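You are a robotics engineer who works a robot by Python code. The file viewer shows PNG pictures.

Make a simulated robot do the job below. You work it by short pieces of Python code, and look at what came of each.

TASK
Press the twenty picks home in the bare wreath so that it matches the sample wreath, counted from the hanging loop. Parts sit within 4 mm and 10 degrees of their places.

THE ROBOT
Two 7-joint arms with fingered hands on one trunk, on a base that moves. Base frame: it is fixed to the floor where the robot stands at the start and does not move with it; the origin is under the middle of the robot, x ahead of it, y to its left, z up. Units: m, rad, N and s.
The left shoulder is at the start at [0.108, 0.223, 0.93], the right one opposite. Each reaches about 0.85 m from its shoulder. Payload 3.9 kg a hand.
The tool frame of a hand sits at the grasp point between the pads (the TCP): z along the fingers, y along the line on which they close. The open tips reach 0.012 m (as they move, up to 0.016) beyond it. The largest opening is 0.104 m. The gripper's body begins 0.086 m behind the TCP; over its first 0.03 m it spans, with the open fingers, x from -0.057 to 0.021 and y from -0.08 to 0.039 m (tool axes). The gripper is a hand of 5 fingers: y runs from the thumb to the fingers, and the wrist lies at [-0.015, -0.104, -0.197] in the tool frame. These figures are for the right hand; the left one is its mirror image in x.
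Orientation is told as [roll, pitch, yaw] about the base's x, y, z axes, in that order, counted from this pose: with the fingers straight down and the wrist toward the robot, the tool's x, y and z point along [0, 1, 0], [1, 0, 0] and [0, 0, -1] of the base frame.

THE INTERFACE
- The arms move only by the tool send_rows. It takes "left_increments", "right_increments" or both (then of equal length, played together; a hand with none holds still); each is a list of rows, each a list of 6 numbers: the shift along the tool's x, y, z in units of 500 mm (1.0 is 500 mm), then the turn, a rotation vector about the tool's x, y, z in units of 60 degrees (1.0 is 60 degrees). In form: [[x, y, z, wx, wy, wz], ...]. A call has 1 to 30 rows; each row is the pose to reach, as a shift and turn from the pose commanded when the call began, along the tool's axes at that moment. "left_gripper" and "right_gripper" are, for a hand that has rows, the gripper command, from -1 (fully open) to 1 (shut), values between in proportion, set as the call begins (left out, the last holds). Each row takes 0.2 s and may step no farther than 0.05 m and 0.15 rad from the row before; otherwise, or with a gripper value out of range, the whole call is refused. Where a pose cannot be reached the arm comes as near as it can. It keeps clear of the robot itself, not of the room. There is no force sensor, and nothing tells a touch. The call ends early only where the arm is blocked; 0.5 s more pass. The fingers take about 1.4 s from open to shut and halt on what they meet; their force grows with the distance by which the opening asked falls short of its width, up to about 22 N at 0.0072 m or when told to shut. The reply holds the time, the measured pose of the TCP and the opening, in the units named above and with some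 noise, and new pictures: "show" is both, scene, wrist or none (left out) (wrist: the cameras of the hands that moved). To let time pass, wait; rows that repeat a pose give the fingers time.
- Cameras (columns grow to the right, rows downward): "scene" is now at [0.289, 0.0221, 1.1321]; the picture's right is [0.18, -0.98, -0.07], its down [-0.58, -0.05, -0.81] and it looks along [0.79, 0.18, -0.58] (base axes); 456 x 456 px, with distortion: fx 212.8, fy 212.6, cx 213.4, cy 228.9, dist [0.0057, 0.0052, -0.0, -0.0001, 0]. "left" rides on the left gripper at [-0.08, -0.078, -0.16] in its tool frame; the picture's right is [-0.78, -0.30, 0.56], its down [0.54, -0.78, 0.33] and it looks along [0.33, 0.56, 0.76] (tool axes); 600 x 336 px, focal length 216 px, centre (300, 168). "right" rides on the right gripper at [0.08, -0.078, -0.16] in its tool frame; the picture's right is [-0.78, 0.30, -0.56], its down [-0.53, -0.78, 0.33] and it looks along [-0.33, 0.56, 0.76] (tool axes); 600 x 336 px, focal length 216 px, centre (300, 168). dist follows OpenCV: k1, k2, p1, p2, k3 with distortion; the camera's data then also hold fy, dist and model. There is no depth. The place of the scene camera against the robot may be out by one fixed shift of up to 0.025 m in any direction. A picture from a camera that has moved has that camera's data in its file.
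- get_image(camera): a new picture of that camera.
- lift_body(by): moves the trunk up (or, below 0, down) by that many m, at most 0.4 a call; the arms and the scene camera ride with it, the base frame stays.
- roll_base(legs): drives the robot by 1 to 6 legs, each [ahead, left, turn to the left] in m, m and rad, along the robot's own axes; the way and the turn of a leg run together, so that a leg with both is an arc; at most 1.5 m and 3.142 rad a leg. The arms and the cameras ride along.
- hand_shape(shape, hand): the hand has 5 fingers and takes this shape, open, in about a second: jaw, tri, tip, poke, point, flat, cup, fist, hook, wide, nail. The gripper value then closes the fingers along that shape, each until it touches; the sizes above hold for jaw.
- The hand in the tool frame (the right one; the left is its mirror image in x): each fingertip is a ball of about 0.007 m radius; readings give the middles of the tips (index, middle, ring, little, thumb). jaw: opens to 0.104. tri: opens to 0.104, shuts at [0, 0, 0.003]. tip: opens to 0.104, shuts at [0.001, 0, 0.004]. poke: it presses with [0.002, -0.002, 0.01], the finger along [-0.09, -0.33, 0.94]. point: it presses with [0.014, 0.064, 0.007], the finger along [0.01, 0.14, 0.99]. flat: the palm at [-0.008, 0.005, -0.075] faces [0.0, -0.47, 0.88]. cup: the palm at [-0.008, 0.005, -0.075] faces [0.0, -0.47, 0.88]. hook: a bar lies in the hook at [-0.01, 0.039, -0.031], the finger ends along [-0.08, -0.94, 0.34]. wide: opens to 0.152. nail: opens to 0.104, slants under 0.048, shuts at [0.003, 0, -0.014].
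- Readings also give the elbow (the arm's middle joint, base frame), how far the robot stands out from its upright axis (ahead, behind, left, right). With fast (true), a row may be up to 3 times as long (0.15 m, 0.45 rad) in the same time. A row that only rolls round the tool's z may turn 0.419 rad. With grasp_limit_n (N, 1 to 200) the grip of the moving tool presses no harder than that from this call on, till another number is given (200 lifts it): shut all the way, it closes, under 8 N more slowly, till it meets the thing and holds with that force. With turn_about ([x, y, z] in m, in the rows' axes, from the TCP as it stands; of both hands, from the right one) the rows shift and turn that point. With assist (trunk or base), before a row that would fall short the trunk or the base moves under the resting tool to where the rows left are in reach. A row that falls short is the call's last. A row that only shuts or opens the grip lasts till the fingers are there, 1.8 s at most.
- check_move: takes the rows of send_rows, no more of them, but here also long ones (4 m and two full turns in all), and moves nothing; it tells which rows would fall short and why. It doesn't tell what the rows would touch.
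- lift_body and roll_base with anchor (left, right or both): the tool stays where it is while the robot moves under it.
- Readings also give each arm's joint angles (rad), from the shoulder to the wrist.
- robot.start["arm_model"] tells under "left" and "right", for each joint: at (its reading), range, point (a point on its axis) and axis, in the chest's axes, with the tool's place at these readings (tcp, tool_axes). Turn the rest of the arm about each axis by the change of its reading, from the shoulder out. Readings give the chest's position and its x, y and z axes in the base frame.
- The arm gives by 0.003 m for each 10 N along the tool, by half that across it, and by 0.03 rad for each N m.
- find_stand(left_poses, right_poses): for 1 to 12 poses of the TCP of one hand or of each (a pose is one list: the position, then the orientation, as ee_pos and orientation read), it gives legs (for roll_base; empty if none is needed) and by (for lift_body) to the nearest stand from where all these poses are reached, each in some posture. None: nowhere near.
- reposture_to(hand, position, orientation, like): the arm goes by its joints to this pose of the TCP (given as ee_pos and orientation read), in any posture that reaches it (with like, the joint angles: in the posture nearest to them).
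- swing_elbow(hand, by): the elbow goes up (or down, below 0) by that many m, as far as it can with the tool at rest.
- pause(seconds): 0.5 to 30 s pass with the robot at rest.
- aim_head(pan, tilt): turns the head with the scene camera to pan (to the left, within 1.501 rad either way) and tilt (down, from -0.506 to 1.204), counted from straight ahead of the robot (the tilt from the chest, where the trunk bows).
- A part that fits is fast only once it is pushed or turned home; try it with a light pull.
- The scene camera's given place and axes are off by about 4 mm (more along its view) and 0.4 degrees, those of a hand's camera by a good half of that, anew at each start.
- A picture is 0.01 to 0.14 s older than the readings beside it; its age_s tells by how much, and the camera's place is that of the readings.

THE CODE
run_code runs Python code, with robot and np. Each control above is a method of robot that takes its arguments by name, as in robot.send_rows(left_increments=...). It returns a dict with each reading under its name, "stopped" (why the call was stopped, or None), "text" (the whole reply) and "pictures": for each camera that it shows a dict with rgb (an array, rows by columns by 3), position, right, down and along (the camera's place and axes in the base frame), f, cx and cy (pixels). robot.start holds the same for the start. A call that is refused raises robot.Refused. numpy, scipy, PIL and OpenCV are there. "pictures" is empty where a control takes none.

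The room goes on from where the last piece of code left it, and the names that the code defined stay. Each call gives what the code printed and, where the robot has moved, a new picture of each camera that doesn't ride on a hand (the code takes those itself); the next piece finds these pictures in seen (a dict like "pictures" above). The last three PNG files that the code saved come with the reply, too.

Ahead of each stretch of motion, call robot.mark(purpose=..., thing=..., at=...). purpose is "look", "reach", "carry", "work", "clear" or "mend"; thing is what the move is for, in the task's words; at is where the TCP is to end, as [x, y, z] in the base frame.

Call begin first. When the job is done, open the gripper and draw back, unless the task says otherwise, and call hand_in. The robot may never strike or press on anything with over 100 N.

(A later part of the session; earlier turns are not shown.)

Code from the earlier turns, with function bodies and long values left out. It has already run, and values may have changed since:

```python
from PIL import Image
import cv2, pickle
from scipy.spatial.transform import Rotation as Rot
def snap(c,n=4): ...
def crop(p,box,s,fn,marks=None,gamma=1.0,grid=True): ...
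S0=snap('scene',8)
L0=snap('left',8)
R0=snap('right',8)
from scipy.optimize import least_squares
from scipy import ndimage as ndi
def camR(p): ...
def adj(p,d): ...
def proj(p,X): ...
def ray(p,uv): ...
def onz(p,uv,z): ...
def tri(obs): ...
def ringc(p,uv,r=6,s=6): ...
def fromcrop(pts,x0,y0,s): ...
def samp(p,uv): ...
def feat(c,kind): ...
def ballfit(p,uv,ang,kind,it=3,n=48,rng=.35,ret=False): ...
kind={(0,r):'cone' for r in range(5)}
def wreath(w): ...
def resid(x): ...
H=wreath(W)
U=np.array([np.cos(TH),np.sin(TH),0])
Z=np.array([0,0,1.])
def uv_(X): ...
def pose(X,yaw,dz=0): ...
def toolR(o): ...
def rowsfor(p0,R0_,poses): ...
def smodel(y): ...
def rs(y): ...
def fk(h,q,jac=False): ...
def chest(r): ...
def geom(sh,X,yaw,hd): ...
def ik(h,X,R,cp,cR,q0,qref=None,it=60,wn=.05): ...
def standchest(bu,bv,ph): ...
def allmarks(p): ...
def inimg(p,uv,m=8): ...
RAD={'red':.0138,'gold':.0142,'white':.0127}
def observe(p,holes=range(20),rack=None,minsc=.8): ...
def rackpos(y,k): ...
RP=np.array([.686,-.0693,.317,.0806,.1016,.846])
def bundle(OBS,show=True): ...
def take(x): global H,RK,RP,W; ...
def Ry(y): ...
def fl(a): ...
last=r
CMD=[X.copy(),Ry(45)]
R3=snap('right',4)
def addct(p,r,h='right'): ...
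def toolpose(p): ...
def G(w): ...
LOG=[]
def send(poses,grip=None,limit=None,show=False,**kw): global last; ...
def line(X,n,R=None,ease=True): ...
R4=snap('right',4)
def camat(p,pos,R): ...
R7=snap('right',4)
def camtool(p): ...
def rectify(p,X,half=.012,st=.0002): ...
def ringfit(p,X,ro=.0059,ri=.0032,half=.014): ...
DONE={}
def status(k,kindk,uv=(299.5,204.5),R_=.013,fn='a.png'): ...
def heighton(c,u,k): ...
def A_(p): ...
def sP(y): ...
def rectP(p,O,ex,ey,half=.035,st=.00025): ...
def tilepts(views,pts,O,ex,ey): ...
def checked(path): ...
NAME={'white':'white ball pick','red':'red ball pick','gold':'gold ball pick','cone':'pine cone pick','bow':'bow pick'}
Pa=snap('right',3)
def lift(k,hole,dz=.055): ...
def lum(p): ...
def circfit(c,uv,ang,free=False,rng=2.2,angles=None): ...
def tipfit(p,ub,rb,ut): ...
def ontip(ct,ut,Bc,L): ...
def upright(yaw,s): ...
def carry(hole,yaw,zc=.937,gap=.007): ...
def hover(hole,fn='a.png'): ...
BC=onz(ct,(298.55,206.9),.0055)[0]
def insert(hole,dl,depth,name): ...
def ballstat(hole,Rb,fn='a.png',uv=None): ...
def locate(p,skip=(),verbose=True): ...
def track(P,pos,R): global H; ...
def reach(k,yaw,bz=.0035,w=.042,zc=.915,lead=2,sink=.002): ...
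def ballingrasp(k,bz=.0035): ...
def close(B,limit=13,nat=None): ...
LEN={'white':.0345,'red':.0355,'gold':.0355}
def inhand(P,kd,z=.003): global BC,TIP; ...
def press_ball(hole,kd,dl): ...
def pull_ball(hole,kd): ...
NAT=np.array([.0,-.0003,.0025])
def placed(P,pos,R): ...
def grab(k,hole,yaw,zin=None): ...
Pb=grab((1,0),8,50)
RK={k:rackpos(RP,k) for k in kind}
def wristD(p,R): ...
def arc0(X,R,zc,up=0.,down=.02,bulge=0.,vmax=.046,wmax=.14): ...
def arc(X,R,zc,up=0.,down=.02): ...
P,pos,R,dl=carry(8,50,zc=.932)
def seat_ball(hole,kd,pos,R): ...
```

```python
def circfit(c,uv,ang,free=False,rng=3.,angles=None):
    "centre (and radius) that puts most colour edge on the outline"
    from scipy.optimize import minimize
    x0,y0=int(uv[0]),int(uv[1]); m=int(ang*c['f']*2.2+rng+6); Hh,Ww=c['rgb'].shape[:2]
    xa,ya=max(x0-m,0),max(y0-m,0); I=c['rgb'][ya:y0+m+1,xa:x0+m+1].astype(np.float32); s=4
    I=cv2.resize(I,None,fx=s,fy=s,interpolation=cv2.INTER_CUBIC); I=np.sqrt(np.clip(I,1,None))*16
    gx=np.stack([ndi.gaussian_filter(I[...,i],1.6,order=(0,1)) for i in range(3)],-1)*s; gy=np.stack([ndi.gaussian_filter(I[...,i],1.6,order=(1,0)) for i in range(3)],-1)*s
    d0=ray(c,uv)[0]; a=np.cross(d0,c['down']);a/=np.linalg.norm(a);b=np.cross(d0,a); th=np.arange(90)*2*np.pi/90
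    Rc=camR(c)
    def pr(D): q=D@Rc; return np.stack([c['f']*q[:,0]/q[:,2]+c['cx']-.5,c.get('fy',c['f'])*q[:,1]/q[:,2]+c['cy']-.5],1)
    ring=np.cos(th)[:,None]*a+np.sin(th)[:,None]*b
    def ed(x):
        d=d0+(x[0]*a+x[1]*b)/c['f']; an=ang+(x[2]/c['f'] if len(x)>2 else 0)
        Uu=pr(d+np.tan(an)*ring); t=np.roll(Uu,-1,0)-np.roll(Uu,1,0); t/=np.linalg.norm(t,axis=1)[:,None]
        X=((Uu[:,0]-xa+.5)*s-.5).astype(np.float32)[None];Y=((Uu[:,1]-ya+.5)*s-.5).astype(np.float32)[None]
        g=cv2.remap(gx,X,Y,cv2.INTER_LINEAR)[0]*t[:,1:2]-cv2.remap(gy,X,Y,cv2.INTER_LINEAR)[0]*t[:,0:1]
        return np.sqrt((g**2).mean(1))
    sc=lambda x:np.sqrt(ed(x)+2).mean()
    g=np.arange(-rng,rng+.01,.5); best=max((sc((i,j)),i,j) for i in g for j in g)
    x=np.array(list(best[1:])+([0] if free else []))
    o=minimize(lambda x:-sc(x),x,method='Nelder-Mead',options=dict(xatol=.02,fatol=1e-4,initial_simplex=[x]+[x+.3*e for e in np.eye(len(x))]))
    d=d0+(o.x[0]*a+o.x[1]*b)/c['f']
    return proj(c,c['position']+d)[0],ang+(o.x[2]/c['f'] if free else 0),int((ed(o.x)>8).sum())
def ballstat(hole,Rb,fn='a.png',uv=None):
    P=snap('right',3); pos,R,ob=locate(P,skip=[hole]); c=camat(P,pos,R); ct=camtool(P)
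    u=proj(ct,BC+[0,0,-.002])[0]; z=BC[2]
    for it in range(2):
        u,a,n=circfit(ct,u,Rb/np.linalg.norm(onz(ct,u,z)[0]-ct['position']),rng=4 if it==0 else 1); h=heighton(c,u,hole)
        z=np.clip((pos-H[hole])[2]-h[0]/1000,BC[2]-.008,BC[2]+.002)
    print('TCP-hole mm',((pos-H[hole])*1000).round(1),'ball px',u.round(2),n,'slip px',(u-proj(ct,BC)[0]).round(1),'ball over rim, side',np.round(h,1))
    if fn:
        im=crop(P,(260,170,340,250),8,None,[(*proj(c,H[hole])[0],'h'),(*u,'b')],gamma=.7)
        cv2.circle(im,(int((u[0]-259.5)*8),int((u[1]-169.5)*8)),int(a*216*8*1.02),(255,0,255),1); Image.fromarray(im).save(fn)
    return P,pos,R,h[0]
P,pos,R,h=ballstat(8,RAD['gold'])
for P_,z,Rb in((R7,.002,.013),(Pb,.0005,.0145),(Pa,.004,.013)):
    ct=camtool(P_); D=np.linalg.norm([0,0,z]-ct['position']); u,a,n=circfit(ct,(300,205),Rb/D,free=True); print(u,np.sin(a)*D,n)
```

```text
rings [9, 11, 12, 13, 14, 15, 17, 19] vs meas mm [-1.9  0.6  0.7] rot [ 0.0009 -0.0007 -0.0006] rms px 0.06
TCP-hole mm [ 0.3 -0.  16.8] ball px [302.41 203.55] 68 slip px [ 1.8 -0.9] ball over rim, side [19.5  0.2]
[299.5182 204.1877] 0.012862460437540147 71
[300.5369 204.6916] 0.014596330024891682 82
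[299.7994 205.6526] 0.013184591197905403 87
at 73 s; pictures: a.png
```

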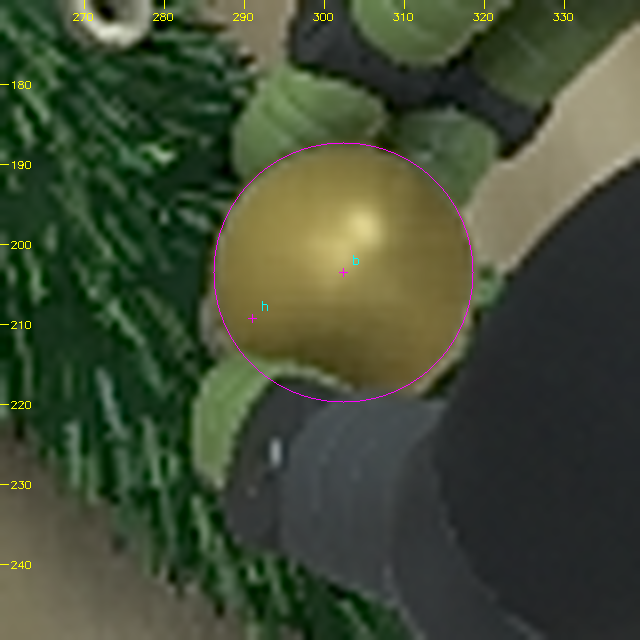

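```python
send(line(CMD[0]-[0,0,.0025],1,ease=False))
P,pos,R,h=ballstat(8,RAD['gold'])
pull_ball(8,'gold')
```

```text
t=73.7 err mm [0.7 1.1 6.6] rot [ 0.005 -0.001  0.002] w 0.0198 q [ 0.96  0.71 -1.43  2.26  0.35 -1.36  1.21] elb z 1.0232 
rings [9, 11, 12, 13, 14, 15, 17, 18, 19] vs meas mm [-1.2  1.1  0.4] rot [ 0.0005  0.0003 -0.001 ] rms px 0.07
TCP-hole mm [ 0.2 -0.  16.4] ball px [302.55 203.49] 70 slip px [ 2.  -0.9] ball over rim, side [19.2  0.2]
t=74.6 err mm [ 2.2 -0.3  1. ] rot [-0.001 -0.001  0.002] w 0.0188 q [ 0.96  0.71 -1.42  2.27  0.37 -1.37  1.21] elb z 1.0213 
rings [9, 11, 12, 13, 14, 15, 17] vs meas mm [-3.2  1.8 -1.7] rot [ 0.0047 -0.005  -0.0092] rms px 0.06
TCP-hole mm [-0.5 -0.3 18.5] ball px [302.   203.74] 69 slip px [ 1.4 -0.7] ball over rim, side [19.5  0.3]
wreath [0.6159 0.2247 0.8292 0.3326]
at 75 s; pictures: scene, a.png, b.png
```

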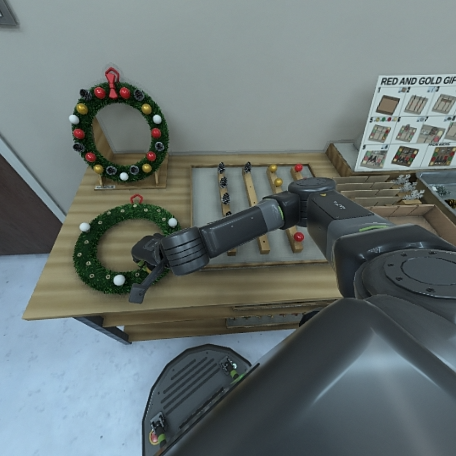

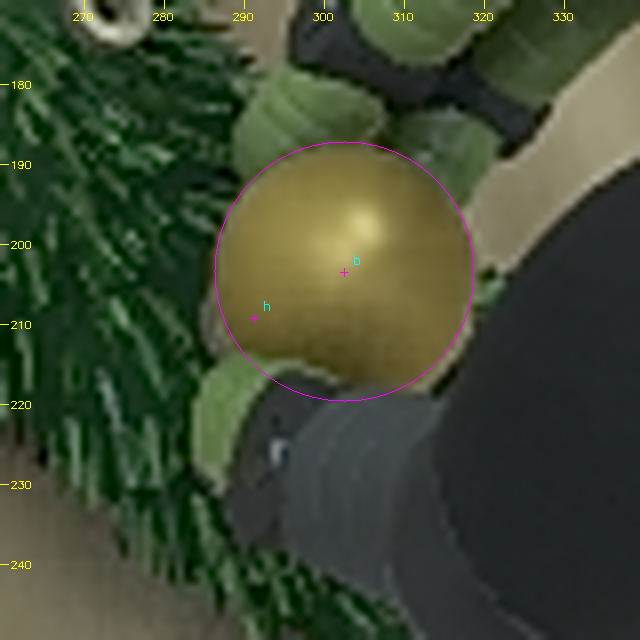

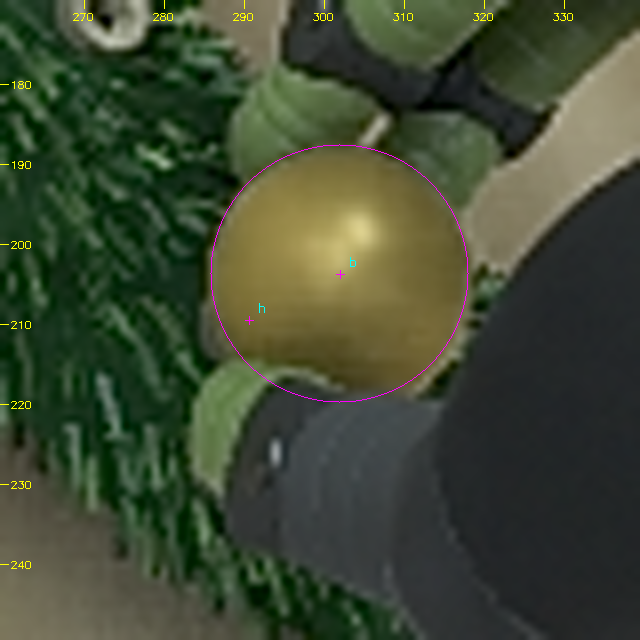

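```python
def grab(k,hole,yaw,bz=.003):
    reach(k,yaw,bz=bz); B=ballingrasp(k); z0=last['right_ee_pos'][2]
    B2=B.copy()
    if abs(B[2]-NAT[2])<.0015: B2[2]=NAT[2]
    close(B2); z=B[2]+(last['right_ee_pos'][2]-z0)*.4+(CMD[0][2]-LOG[-2][1][2])*.5
    Pb=lift(k,hole); inhand(Pb,kind[k],z); return Pb
Pb=grab((2,2),12,25)
```

```text
path rows 15 bulge 0.0 D 0.256 0.426
t=79.1 err mm [ 1.6 -0.6 -0.1] rot [ 0.001  0.001 -0.001] w 0.0428 q [ 0.88  1.74 -1.37  1.79  1.31 -0.42  0.38] elb z 1.2037 
ball in tool mm [0.9 0.2 2.8] 76 apparent R 14.5
t=80.2 err mm [ 1.   0.3 -0.2] rot [ 0.001  0.001 -0.001] w 0.0214 q [ 0.88  1.74 -1.37  1.79  1.31 -0.42  0.38] elb z 1.2039 
[[0.0088, 0.0167, 0.0046], [-0.0085, 0.0188, 0.0044], [0.0003, -0.0214, 0.0036]]
t=81.6 err mm [ 0.9  3.6 -0.8] rot [ 0.001  0.001 -0.001] w 0.0201 q [ 0.92  1.81 -1.26  1.85  1.43 -0.56  0.3 ] elb z 1.2201 
ball [ 0.2 -0.4  2.8] 73 tip [ 0.  -1.3 38.8] 0.93 lean deg [-0.3 -1.5] [[0.0093, 0.0167, 0.0042], [-0.0085, 0.0177, 0.0039], [0.0012, -0.02, 0.0031]]
at 82 s; pictures: scene, a.png, b.png
```

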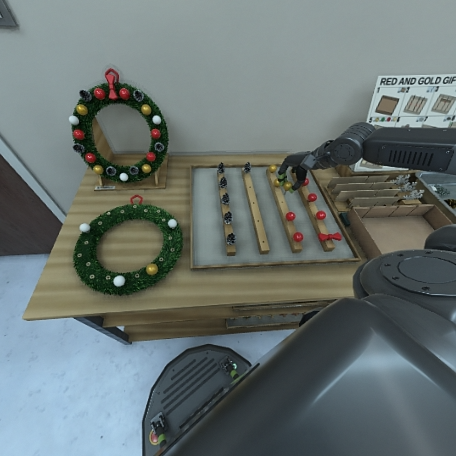

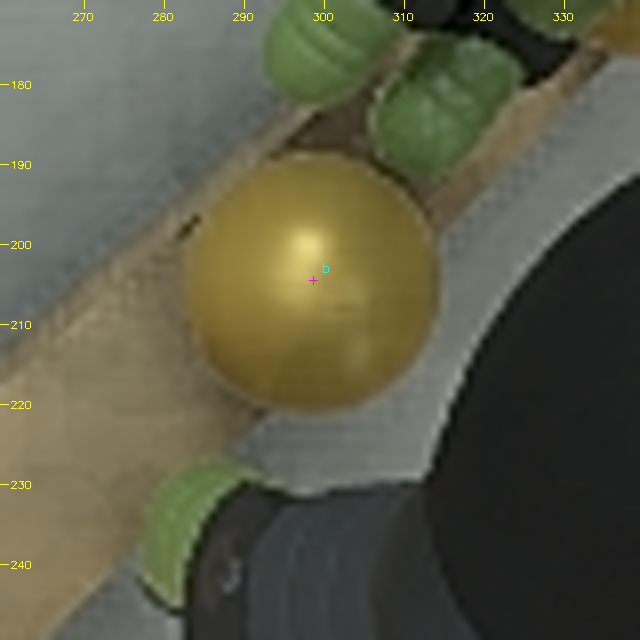

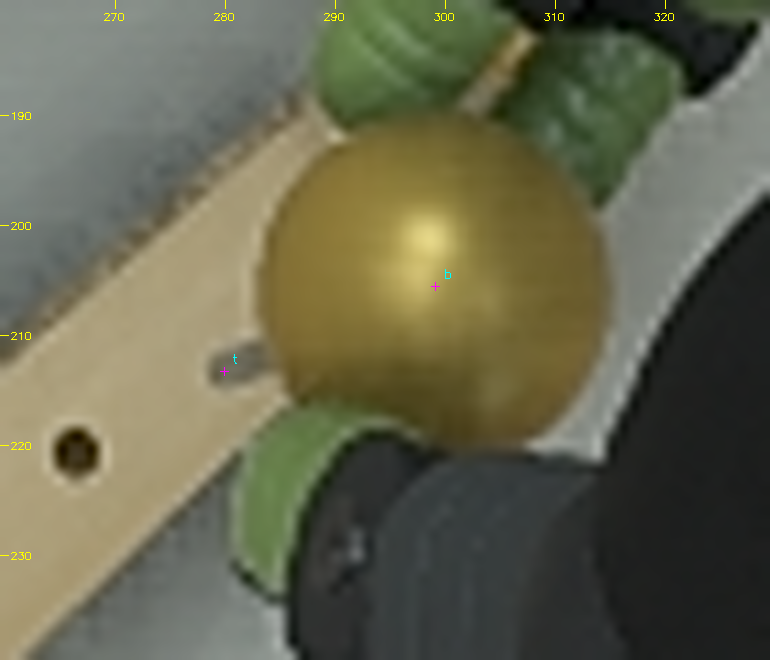

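```python
def seat_ball(hole,kd,pos,R):
    Rb=RAD[kd]; home=Rb+.004
    rest=(pos+R@BC-H[hole])[2]-home; lag=last['right_ee_pos'][2]-CMD[0][2]
    send(line(CMD[0]-[0,0,rest+.0075-lag],4,ease=False),grip=1,limit=20)
    P,pos,R,h=ballstat(hole,Rb)
    if h>home*1000+1.6: raise RuntimeError('not home')
    return pull_ball(hole,kd)
P,pos,R,dl=carry(12,55); placed(P,pos,R)
assert np.linalg.norm(dl[:2])<.005
press_ball(12,'gold',dl)
```

```text
path rows 18 bulge 0.0 D 0.298 0.433
t=86.3 err mm [0.2 0.9 2.5] rot [ 0.    -0.     0.002] w 0.0209 q [ 1.15  0.25 -1.39  1.78  0.56 -1.36  1.06] elb z 1.0401 
rings [11] vs meas mm [0.9 1.2 0.1] rot [ 0.     -0.      0.0007] rms px 0.0
to go mm [-1.03 -1.75 -8.89] own ring [-0.11 -0.14] 0.9
placed (height, side, n) {}
t=87.7 err mm [-0.9  0.2  1. ] rot [-0.001 -0.     0.002] w 0.0212 q [ 1.12  0.26 -1.4   1.77  0.53 -1.34  1.06] elb z 1.0292 
rings [11] vs meas mm [1.2 1.4 0.1] rot [ 0.     -0.      0.0009] rms px 0.0
TCP-hole mm [ 0.1  0.4 30. ] ball px [299.27 205.56] 78 slip px [0.2 0.1] ball over rim, side [27.2  0.1]
t=88.8 err mm [-0.8  0.5  5.4] rot [ 0.007 -0.     0.003] w 0.02 q [ 1.1   0.26 -1.41  1.75  0.51 -1.31  1.06] elb z 1.0248 
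rings [11] vs meas mm [1.4 1.1 0.1] rot [-0.    -0.     0.001] rms px 0.0
TCP-hole mm [-0.2  0.6 20. ] ball px [299.39 205.46] 68 slip px [ 0.3 -0. ] ball over rim, side [17.3  0.4]
t=89.6 err mm [0.6 0.9 0.1] rot [ 0.    -0.001  0.   ] w 0.0199 q [ 1.1   0.26 -1.41  1.76  0.52 -1.32  1.06] elb z 1.022 
rings [11] vs meas mm [0.4 0.6 0. ] rot [ 0.     -0.      0.0003] rms px 0.0
TCP-hole mm [-0.4  0.2 22.2] ball px [299.24 205.08] 77 slip px [ 0.1 -0.4] ball over rim, side [19.1  0.5]
wreath [0.6155 0.2241 0.8292 0.3322]
at 90 s; pictures: scene, a.png, b.png
```

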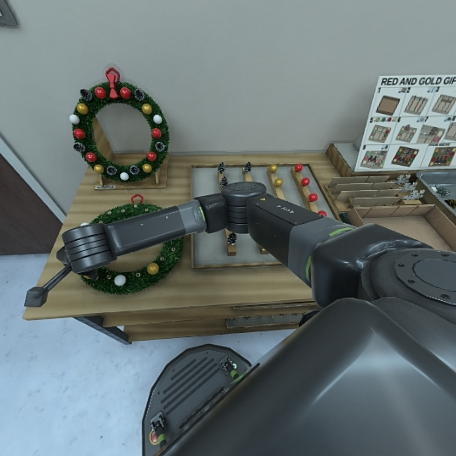

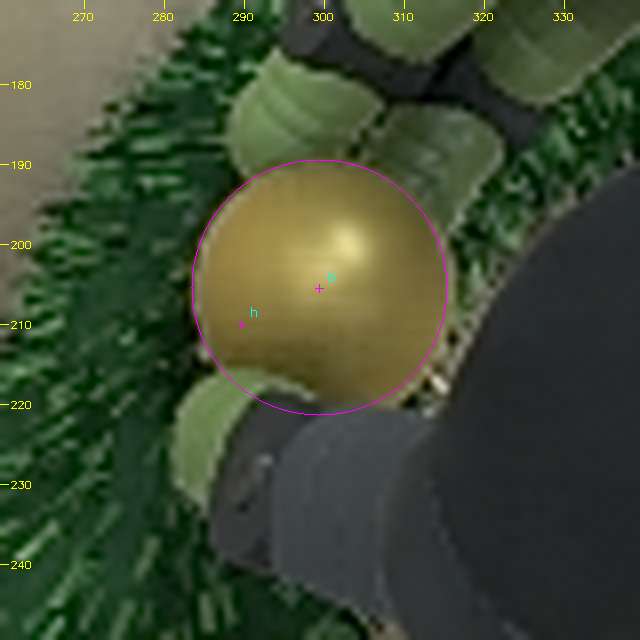

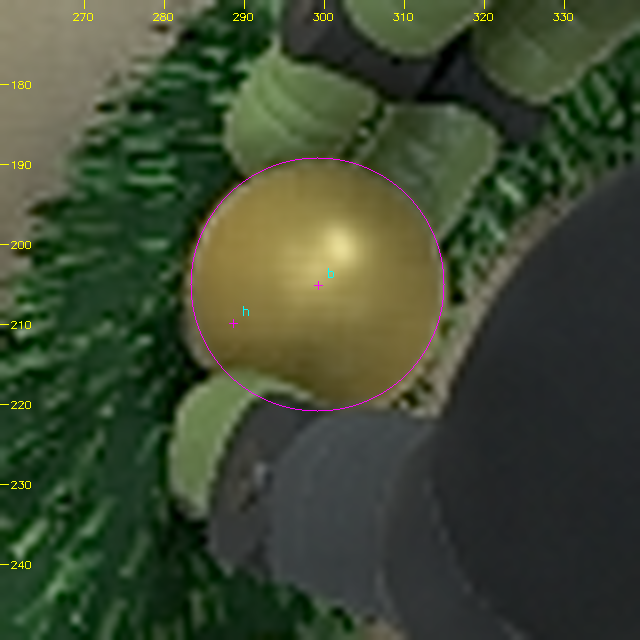

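```python
P1=snap('right',4); pos,R,ob1=locate(P1,skip=[12]); z1=last['right_ee_pos'][2]
send(line(CMD[0]+[0,0,.003],1,ease=False))
P2=snap('right',4); pos,R,ob2=locate(P2,skip=[12]); print(ob1,ob2,last['right_ee_pos'][2]-z1)
for P_ in(P1,P2): print(circfit(camtool(P_),(299.3,205.2),.0145/.2))
Image.fromarray(np.hstack([crop(P_,(230,140,350,290),6,None,gamma=.7) for P_ in(P1,P2)])).save('a.png')
crop(P2,(0,0,600,336),2,'b.png')
```

```text
rings [11] vs meas mm [0. 0. 0.] rot [-0. -0.  0.] rms px 0.0
t=90.3 err mm [ 0.2 -0.3 -0.9] rot [ 0.    -0.001  0.   ] w 0.0198 q [ 1.1   0.26 -1.4   1.77  0.52 -1.33  1.06] elb z 1.0249 
rings [11] vs meas mm [-1.7  2.4 -0.1] rot [ 0.0001  0.     -0.0007] rms px 0.0
{11: array([293.1807, 256.2499])} {11: array([293.0072, 256.5488])} 0.0020000000000000018
(array([299.2111, 205.0946]), 0.0725, 76)
(array([298.2758, 205.8888]), 0.0725, 71)
at 90 s; pictures: scene, a.png, b.png
```

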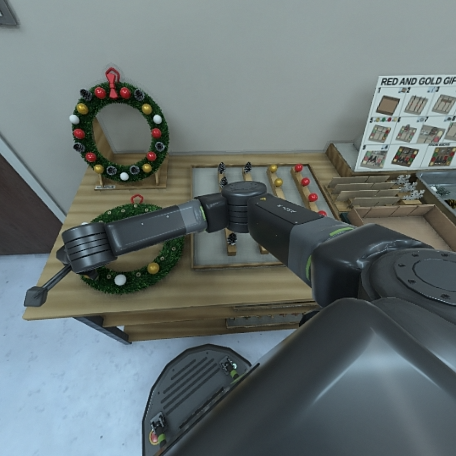

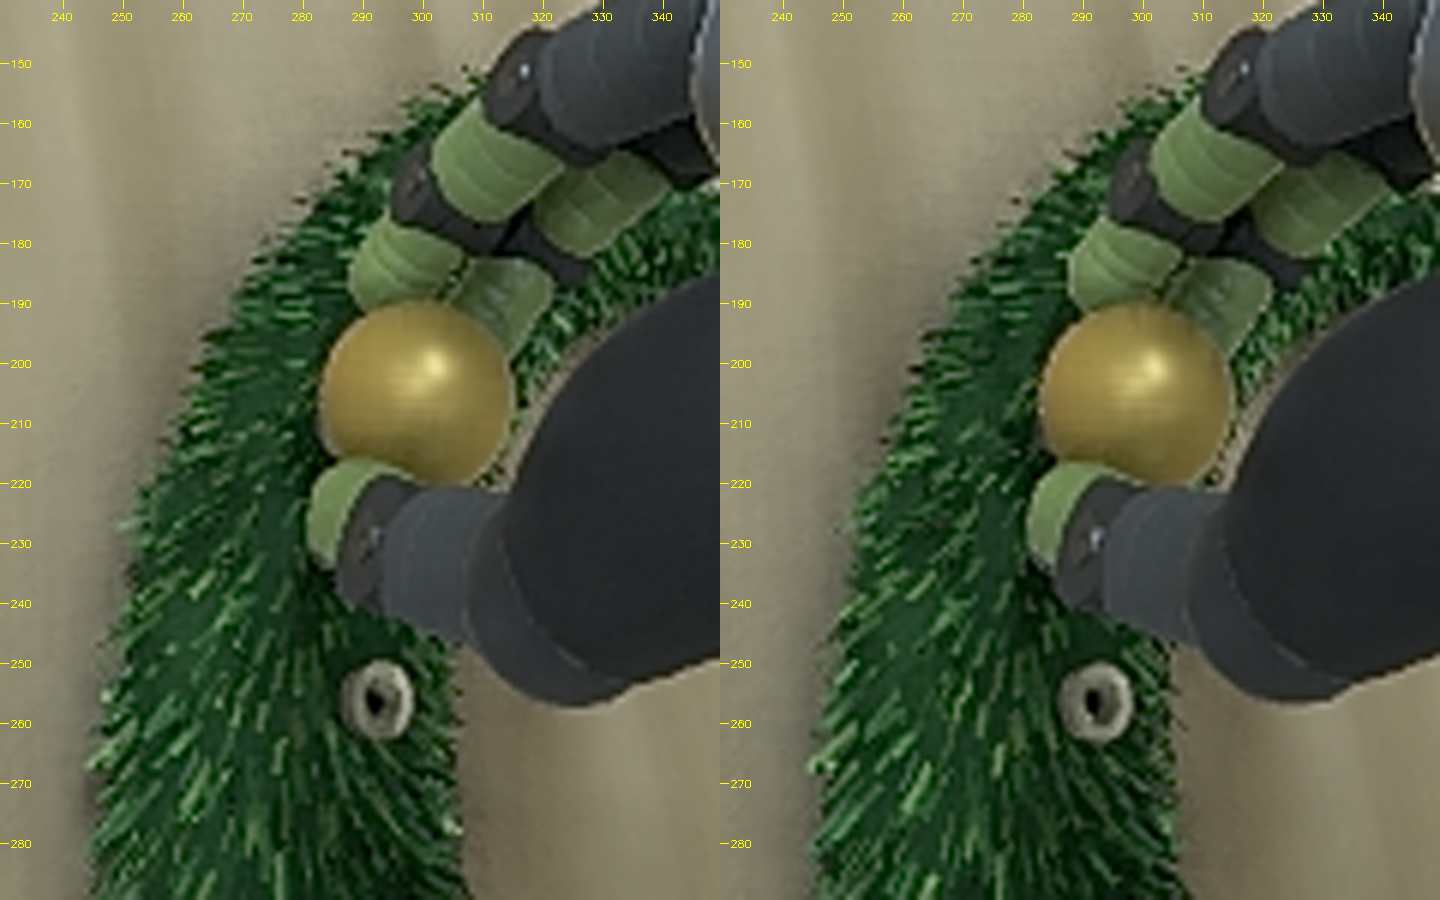

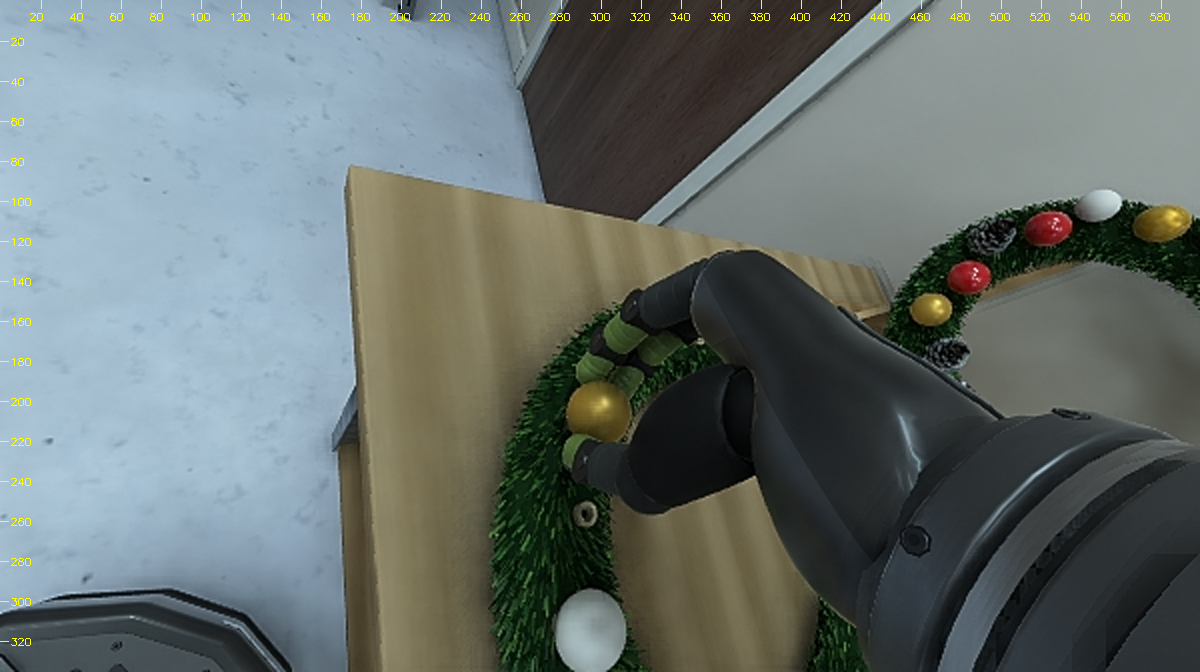

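```python
DONE[12]='gold'
def sideview(c,X,half=.032,st=.00016):
    d=X-c['position']; d/=np.linalg.norm(d); ex=np.cross(d,Z); ex/=np.linalg.norm(ex); ey=np.cross(d,ex)
    im=np.ascontiguousarray(rectP(c,X,ex,ey,half,st)); n=im.shape[0]//2
    im=(255*(im/255.)**.7).astype(np.uint8)
    for z in np.arange(-.02,.031,.01):
        y=int(n+(z*Z)@ey/st); cv2.line(im,(n-4,y),(n+4,y),(255,0,255),1); cv2.putText(im,f'{z*1000:.0f}',(n+110,y+4),0,.4,(255,0,255),1)
    for xx in(-.014,.014): cv2.line(im,(int(n+xx/st),0),(int(n+xx/st),2*n),(0,255,255),1)
    cv2.putText(im,f'{np.degrees(np.arccos(-d[2])):.0f} deg',(5,15),0,.5,(255,255,0),1)
    return im
X=np.r_[RK[(0,0)][:2],.85]; X2=np.r_[RK[(0,2)][:2],.85]; X4=np.r_[RK[(0,4)][:2],.85]
Image.fromarray(np.vstack([np.hstack([sideview(A_(p),X) for p in(S0,L0,R0,R3)]),np.hstack([sideview(A_(S0),X2),sideview(A_(R3),X2),sideview(A_(R4),X2),sideview(A_(S0),X4)])])).save('a.png')
```

```text
at 90 s; pictures: a.png
```

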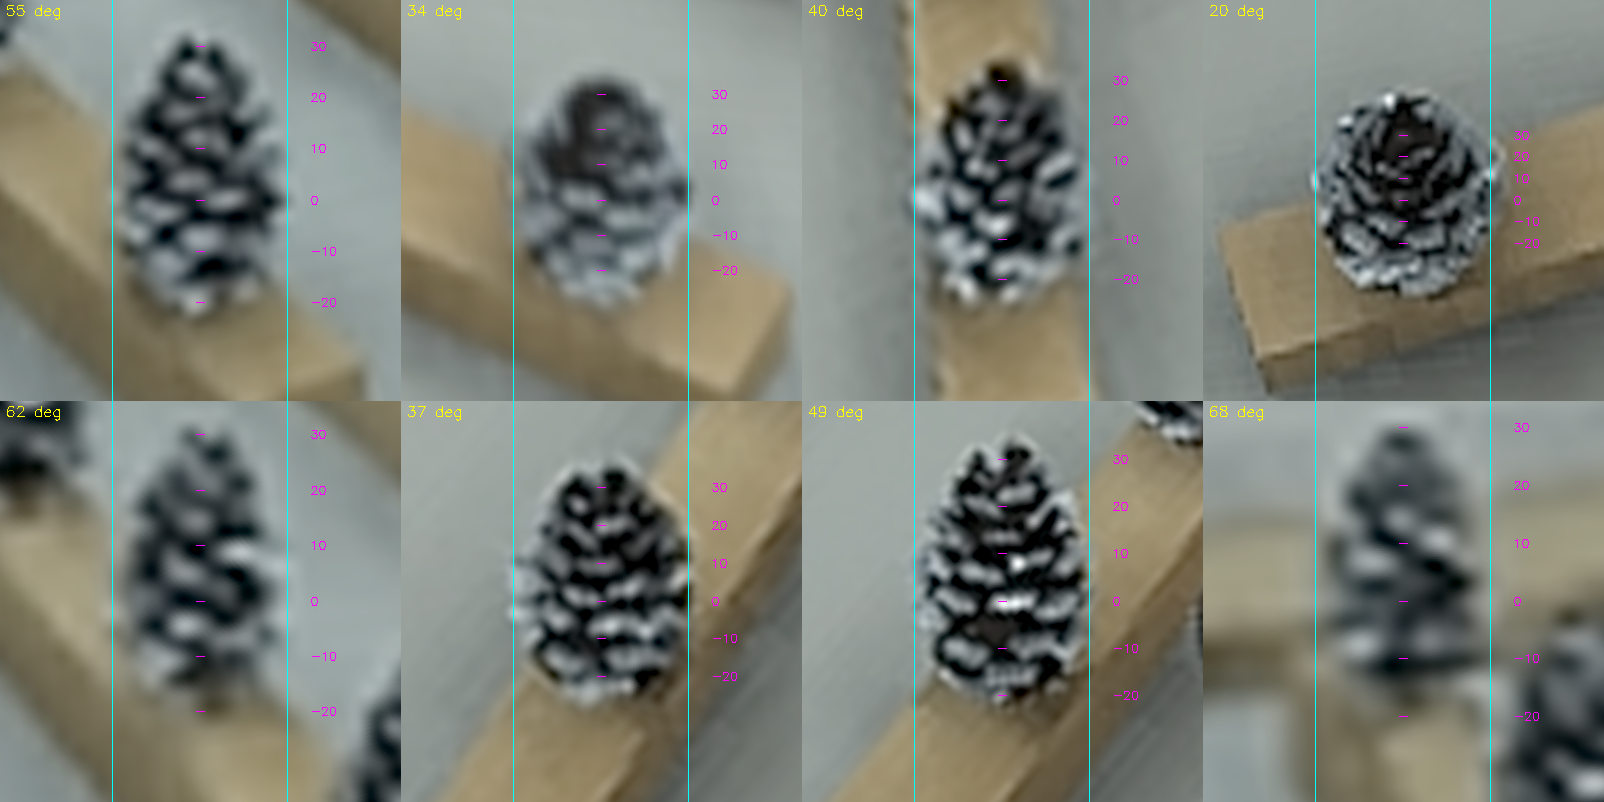

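```python
def reach(k,yaw,bz=.003,w=.043,zc=.92,lead=2,sink=.002,up=.028):
    Rg=Ry(yaw); X=RK[k]-Rg@np.array([0,-.0002,bz])
    path=[(CMD[0]-[0,0,sink],CMD[1])]*lead+arc(X,Rg,zc,up=up,down=.035)
    checked(path)
    robot.mark(purpose='reach',thing=NAME[kind[k]],at=fl(X))
    return send(path,grip=G(w))
for k in kind:
    if kind[k]=='cone': RK[k][2]=.853
reach((0,0),65,bz=.004,sink=.004)
Pc=snap('right',4); ct=camtool(Pc)
im=sideview(ct|{'position':Ry(0)@ct['position'],'right':Ry(0)@ct['right'],'down':Ry(0)@ct['down'],'along':Ry(0)@ct['along']},np.array([0,0,-.007]))
Image.fromarray(im).resize((800,800)).save('b.png')
crop(Pc,(260,160,345,245),9,'a.png',[(*proj(ct,[0,0,z])[0],'') for z in(-.023,.004,.021)],gamma=.8)
```

```text
path rows 13 bulge 0.0 D 0.272 0.43
t=94.4 err mm [-1.9  0.6  0.1] rot [ 0.003  0.005 -0.   ] w 0.0419 q [ 0.86  1.55 -1.31  2.28  1.02 -0.59  0.34] elb z 1.1642
at 94 s; pictures: scene, b.png, a.png
```

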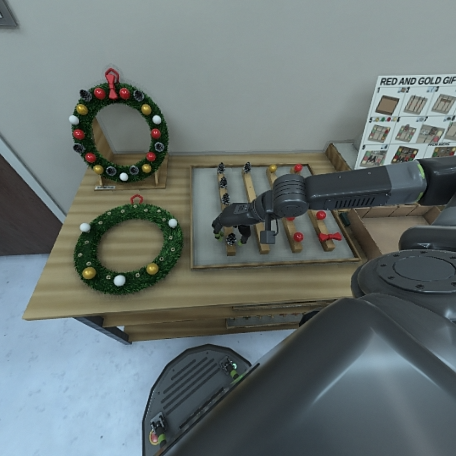

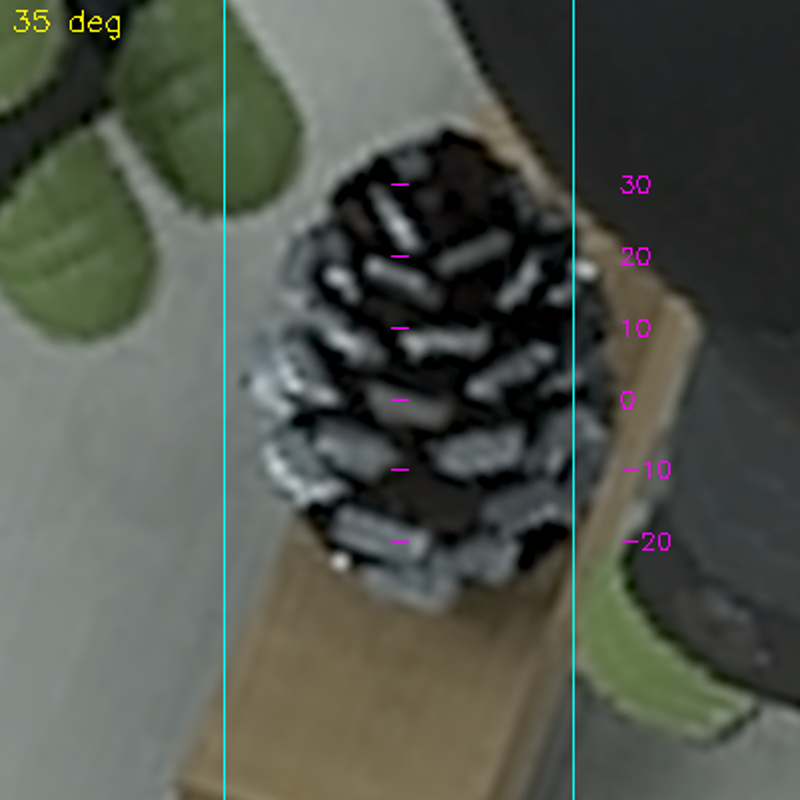

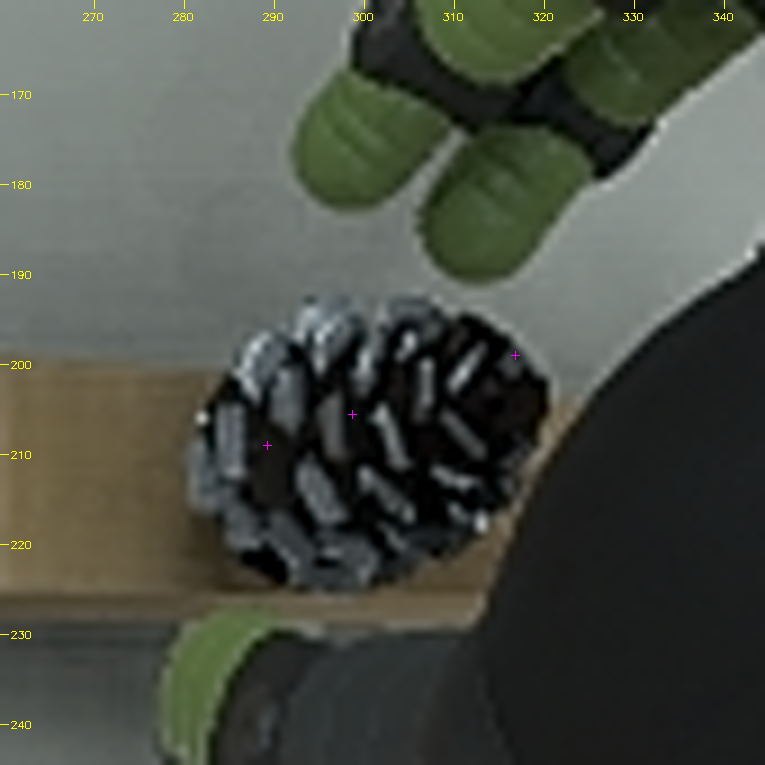

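```python
SIDE=np.array([-.70,-.715,0]); AWAY=np.array([-.715,.70,0])
def coneview(P,fn):
    ct=camtool(P); Rr=Ry(0)
    im=sideview(ct|{k_:Rr@ct[k_] for k_ in('position','right','down','along')},np.array([0,0,-.007]),half=.036,st=.00009)
    Image.fromarray(im).save(fn)
B=.0026*SIDE+[0,0,.003]
close(B,nat=np.array([0,-.0003,.003]))
Pb=lift((0,0),6); print(last['right_fingertips']); coneview(Pb,'b.png')
ct=camtool(Pb); ut,sc=tipfit(Pb,(298,206),16,proj(ct,[0,0,.0425])[0]); print(ut,sc,onz(ct,ut,.0425))
crop(Pb,(260,175,335,240),11,'a.png',[(*ut,'t')],gamma=.8)
```

```text
t=95.5 err mm [0.7 0.2 1.7] rot [ 0.003  0.004 -0.001] w 0.0168 q [ 0.86  1.56 -1.31  2.28  1.04 -0.58  0.32] elb z 1.1663 
[[0.0084, 0.0134, 0.004], [-0.0086, 0.0178, 0.004], [-0.0009, -0.0196, 0.0034]]
t=96.9 err mm [ 0.2 -1.   0.6] rot [0.002 0.003 0.001] w 0.0179 q [ 0.94  1.64 -1.2   2.34  1.26 -0.7   0.22] elb z 1.1869 
[[0.0084, 0.0134, 0.004], [-0.0086, 0.0178, 0.004], [-0.0259, -0.0057, -0.0652], [-0.0364, -0.006, -0.0702], [0.0003, -0.0165, 0.0034]]
[277.868  213.5071] 0.9411784327277929 [[ 0.0005 -0.0011  0.0425]]
at 97 s; pictures: scene, b.png, a.png
```

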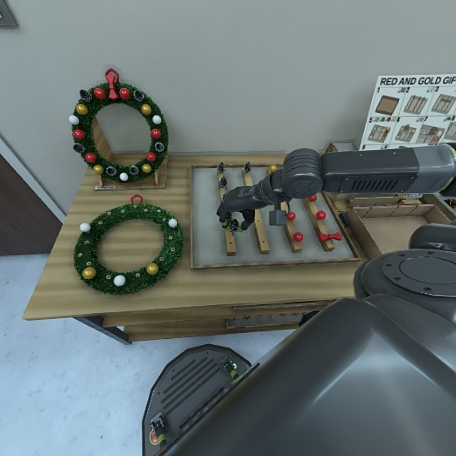

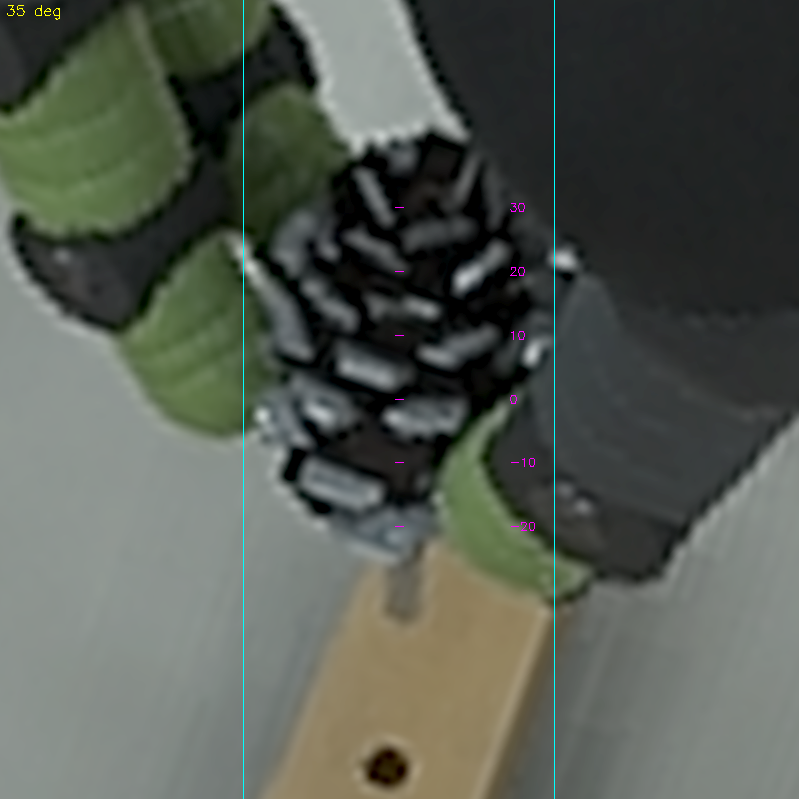

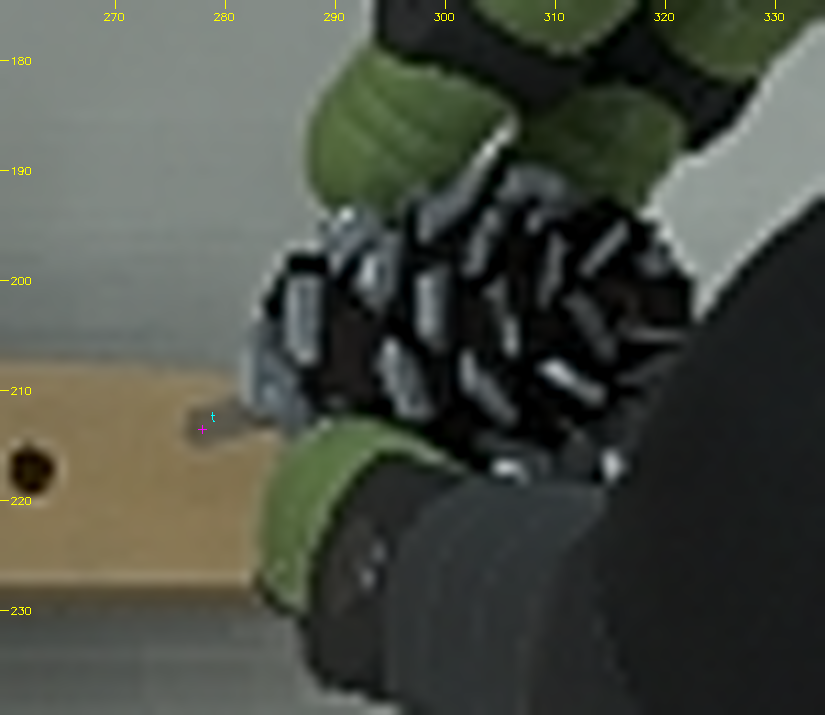

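```python
def locate(p,skip=(),verbose=True):
    tp,tR=toolpose(p); p0=(np.array(last['right_ee_pos'])+tp)/2
    R0_=Rot.from_matrix([tR,toolR(last['right_orientation'])]).mean().as_matrix()
    e=np.zeros(6); bl_={}
    for it in range(2):
        pc=camat(p,p0+e[:3],Rot.from_rotvec(e[3:]).as_matrix()@R0_); ob={}
        for k in range(20):
            if k in skip or (H[k]-pc['position'])@pc['along']<.05 or hidden(pc,H[k],.007): continue
            if k not in DONE and inimg(p,proj(pc,H[k])[0],10):
                u,sc,_=ringfit(pc,H[k],half=.015 if it==0 else .011)
                if sc>.8: ob[k]=(H[k],u,.15)
        if it==1 or len(ob)<2:
          for k,kd in DONE.items():
            if kd in RAD and k not in skip:
                X=H[k]+[0,0,RAD[kd]+.004]; D=np.linalg.norm(X-pc['position']); uv=proj(pc,X)[0]
                if (X-pc['position'])@pc['along']>.06 and D<.36 and inimg(p,uv,3+.016/D*216*1.4) and not hidden(pc,X,.008):
                    u,a,n=circfit(pc,uv,RAD[kd]/D,rng=3)
                    if n>=55: ob[k]=(X,u,.4)
        ks=list(ob); Xs=np.array([ob[k][0] for k in ks]).reshape(-1,3); Uv=np.array([ob[k][1] for k in ks]).reshape(-1,2); sg=np.array([ob[k][2] for k in ks]).reshape(-1,1)
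        def res(e):
            c=camat(p,p0+e[:3],Rot.from_rotvec(e[3:]).as_matrix()@R0_)
            return np.r_[((proj(c,Xs)-Uv)/sg).ravel() if ks else [],e[:2]/.003,e[2]/.001,e[3:5]/.003,e[5]/.012]
        s=least_squares(res,e,loss='soft_l1',x_scale=.001); e=s.x
    pos,R=p0+e[:3],Rot.from_rotvec(e[3:]).as_matrix()@R0_
    if verbose: print('marks',[k if k not in DONE else f'b{k}' for k in ks],'vs meas mm',(e[:3]*1000).round(1),'rot',e[3:].round(4),'rms',np.sqrt(np.mean(s.fun[:-6]**2)).round(2) if ks else None)
    return pos,R,ob
HAND=np.array([(288,185),(294,176),(302,157),(313,145),(347,126),(378,124),(600,215),(600,336),(430,336),(378,240),(340,258),(312,258),(284,232),(281,215)],np.float32)
def hidden(c,X,r):
    u=proj(c,X)[0]; return cv2.pointPolygonTest(HAND,(float(u[0]),float(u[1])),True)>-r/np.linalg.norm(X-c['position'])*216*.6
BC=np.array([-.002,.0008,.004]); TIP=onz(ct,ut,.0435)[0]; print(TIP)
P,pos,R,dl=carry(6,65,zc=.938); placed(P,pos,R); Ph=P
```

```text
[ 0.0001 -0.0007  0.0435]
path rows 8 bulge 0.0 D 0.277 0.319
t=99.1 err mm [ 0.6 -1.1  1.7] rot [-0.003  0.001  0.001] w 0.0179 q [ 1.02  0.98 -1.27  2.23  0.74 -1.09  0.7 ] elb z 1.0741 
marks [7, 9, 11, 13, 14, 15, 17, 18, 'b10', 'b8', 'b12'] vs meas mm [-0.6  0.8  0.9] rot [ 0.001  -0.0012  0.0004] rms 0.99
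to go mm [ -0.     0.24 -10.15] own ring [-0.1   0.13] 0.89
placed (height, side, n) {10: [17.3, -0.1, 90], 16: [17.5, -0.6, 84], 8: [16.9, -0.5, 75], 12: [17.9, -0.5, 85]}
at 99 s; pictures: scene, a.png
```

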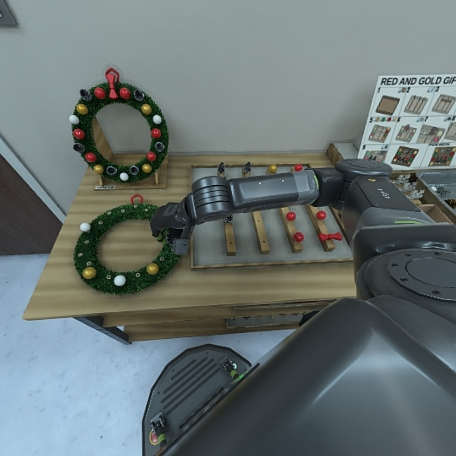

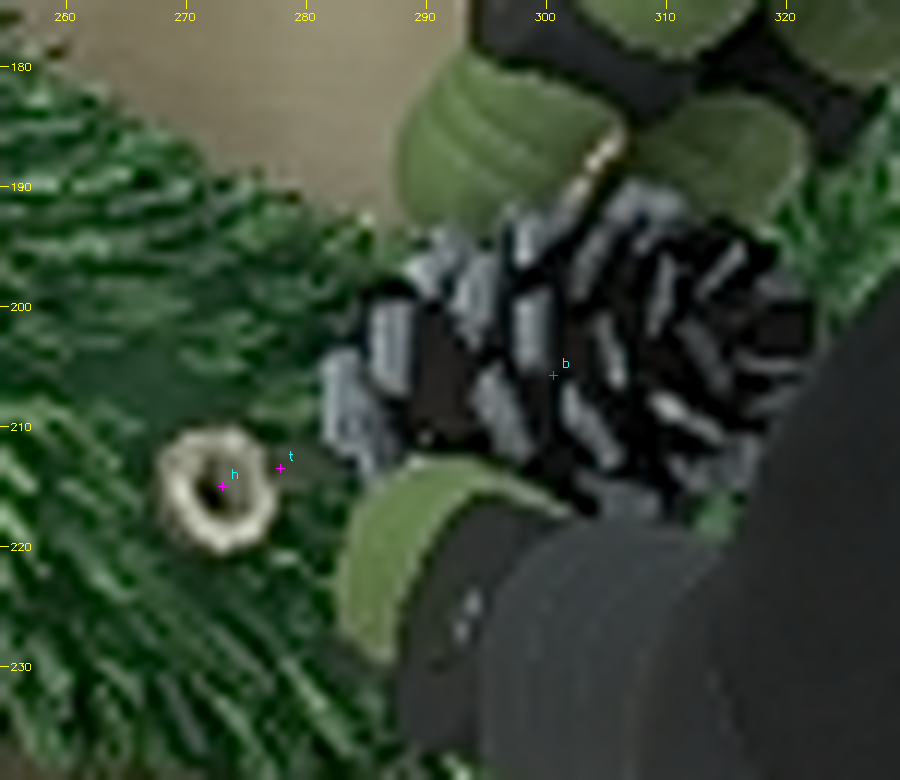

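```python
def shift(Pa_,Pb_,box,m=7,mask=None):
    x0,y0,x1,y1=box; s=4
    A=cv2.resize(np.sqrt(lum(Pa_)[y0:y1,x0:x1]).astype(np.float32),None,fx=s,fy=s,interpolation=cv2.INTER_CUBIC)
    B_=cv2.resize(np.sqrt(lum(Pb_)[y0-m:y1+m,x0-m:x1+m]).astype(np.float32),None,fx=s,fy=s,interpolation=cv2.INTER_CUBIC)
    C=cv2.matchTemplate(B_,A,cv2.TM_CCOEFF_NORMED); j,i=np.unravel_index(C.argmax(),C.shape)
    di=dj=0
    if 0<i<C.shape[1]-1 and 0<j<C.shape[0]-1:
        di=.5*(C[j,i-1]-C[j,i+1])/(C[j,i-1]-2*C[j,i]+C[j,i+1]); dj=.5*(C[j-1,i]-C[j+1,i])/(C[j-1,i]-2*C[j,i]+C[j+1,i])
    return np.array([(i+di)/s-m,(j+dj)/s-m]),float(C[j,i])
CONEBOX=(286,198,306,212)
def conestat(hole,fn='a.png',box=CONEBOX):
    P=snap('right',3); pos,R,ob=locate(P,skip=[hole]); c=camat(P,pos,R); ct=camtool(P)
    sh,sc=shift(Ph,P,box); u=proj(ct,BC)[0]+sh; h=heighton(c,u,hole); L=np.linalg.norm(TIP-BC)*1000
    print('TCP-hole mm',((pos-H[hole])*1000).round(1),'slip px',sh.round(1),round(sc,2),'depth by hand',round(-(pos+R@TIP-H[hole])[2]*1000,1),'by picture',round(L-h[0],1),'side',round(h[1],1))
    crop(P,(260,170,340,250),8,fn,[(*proj(c,H[hole])[0],'h')],gamma=.7)
    return P,pos,R,L-h[0]
insert(6,dl,.008,NAME['cone'])
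P,pos,R,dp=conestat(6)
```

```text
t=100.5 err mm [-0.  -1.1  0.9] rot [-0.004 -0.    -0.001] w 0.0179 q [ 0.98  0.96 -1.28  2.2   0.69 -1.05  0.7 ] elb z 1.0638 
marks [7, 9, 13, 14, 15, 17, 19, 'b10', 'b8', 'b12'] vs meas mm [0.7 1.1 0.2] rot [ 0.0012 -0.0002  0.0006] rms 0.85
TCP-hole mm [-2.3  0.3 33.6] slip px [ 0.3 -0.1] 0.92 depth by hand 9.9 by picture 8.8 side 0.8
at 101 s; pictures: scene, a.png
```

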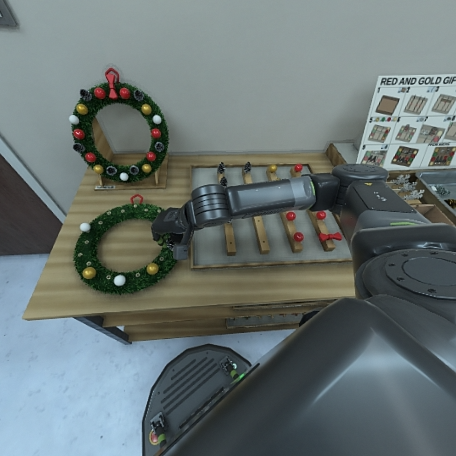

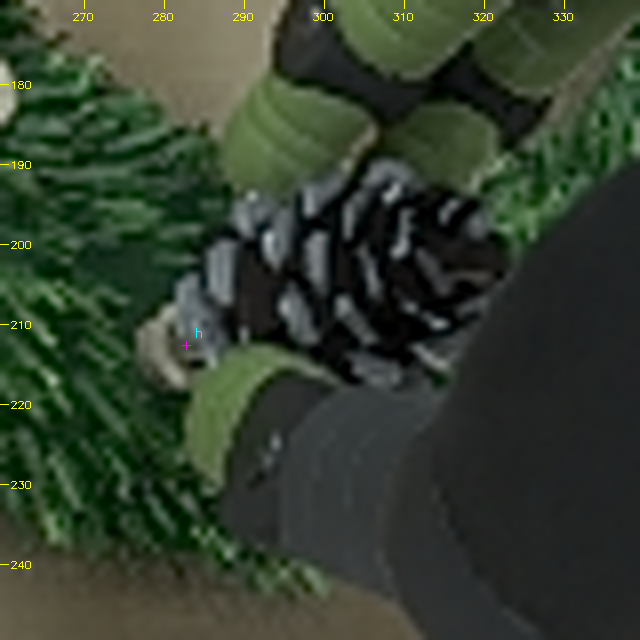

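```python
UPPX=np.array([.93,-.37])
def pull(hole,kd,box,dz=.0045):
    Pp=snap('right',3); seat=np.array(last['right_ee_pos'])
    robot.mark(purpose='work',thing='light pull on the '+NAME[kd],at=fl(seat+[0,0,dz]))
    send(line(np.r_[CMD[0][:2],seat[2]+dz],2,ease=False),grip=1,limit=10)
    Pq=snap('right',3); sw,cw=shift(Pp,Pq,(262,192,280,226),m=6)
    if kd in RAD:
        ct=camtool(Pp); a=RAD[kd]/np.linalg.norm(BC-ct['position']); u0=circfit(ct,proj(ct,BC+[0,0,-.002])[0],a,rng=4)[0]; sp=circfit(camtool(Pq),u0,a,rng=3)[0]-u0
    else: sp,cp_=shift(Pp,Pq,box,m=6)
    rise=(last['right_ee_pos'][2]-seat[2])*1000; out=(sp-sw)@UPPX/.6
    print(f'hand rose {rise:.1f} mm; wreath shift px',sw.round(2),round(cw,2),'pick shift px',sp.round(2),f'-> came out {out:.1f} mm')
    return out,Pq
def seat_cone(hole,pos,R,extra=.0075):
    rest=.0175+(pos+R@TIP-H[hole])[2]; lag=last['right_ee_pos'][2]-CMD[0][2]
    send(line(CMD[0]-[0,0,rest+extra-lag],4,ease=False),grip=1,limit=20)
    return conestat(hole)
P,pos,R,dp=seat_cone(6,pos,R)
assert dp>15.5
out,Pq=pull(6,'cone',CONEBOX); P,pos,R,dp=conestat(6,'b.png'); track(P,pos,R)
```

```text
t=101.7 err mm [-0.7  0.6  5.6] rot [-0.    -0.004  0.001] w 0.0178 q [ 0.95  0.96 -1.29  2.19  0.65 -1.04  0.7 ] elb z 1.0563 
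marks [7, 9, 13, 14, 15, 17, 19, 'b10', 'b8'] vs meas mm [-0.3 -0.   0.8] rot [ 0.0015  0.0005 -0.0005] rms 0.68
TCP-hole mm [-3.4  0.3 24.5] slip px [ 1.  -0.5] 0.9 depth by hand 18.9 by picture 17.6 side 1.6
t=102.5 err mm [ 0.8 -0.2 -0.4] rot [-0.003  0.001  0.001] w 0.0172 q [ 0.98  0.96 -1.31  2.19  0.67 -1.04  0.71] elb z 1.0593 
hand rose 4.1 mm; wreath shift px [-1.08 -0.42] 0.78 pick shift px [-1.03  0.5 ] -> came out -0.5 mm
marks [7, 9, 13, 14, 15, 17, 19, 'b10', 'b8'] vs meas mm [-1.5 -0.3 -1. ] rot [ 0.0062 -0.0003 -0.0014] rms 0.68
TCP-hole mm [-2.9 -0.6 26.4] slip px [ 0. -0.] 0.92 depth by hand 17.0 by picture 17.6 side 0.5
wreath [0.6168 0.2245 0.8292 0.3336]
at 103 s; pictures: scene, a.png, b.png
```

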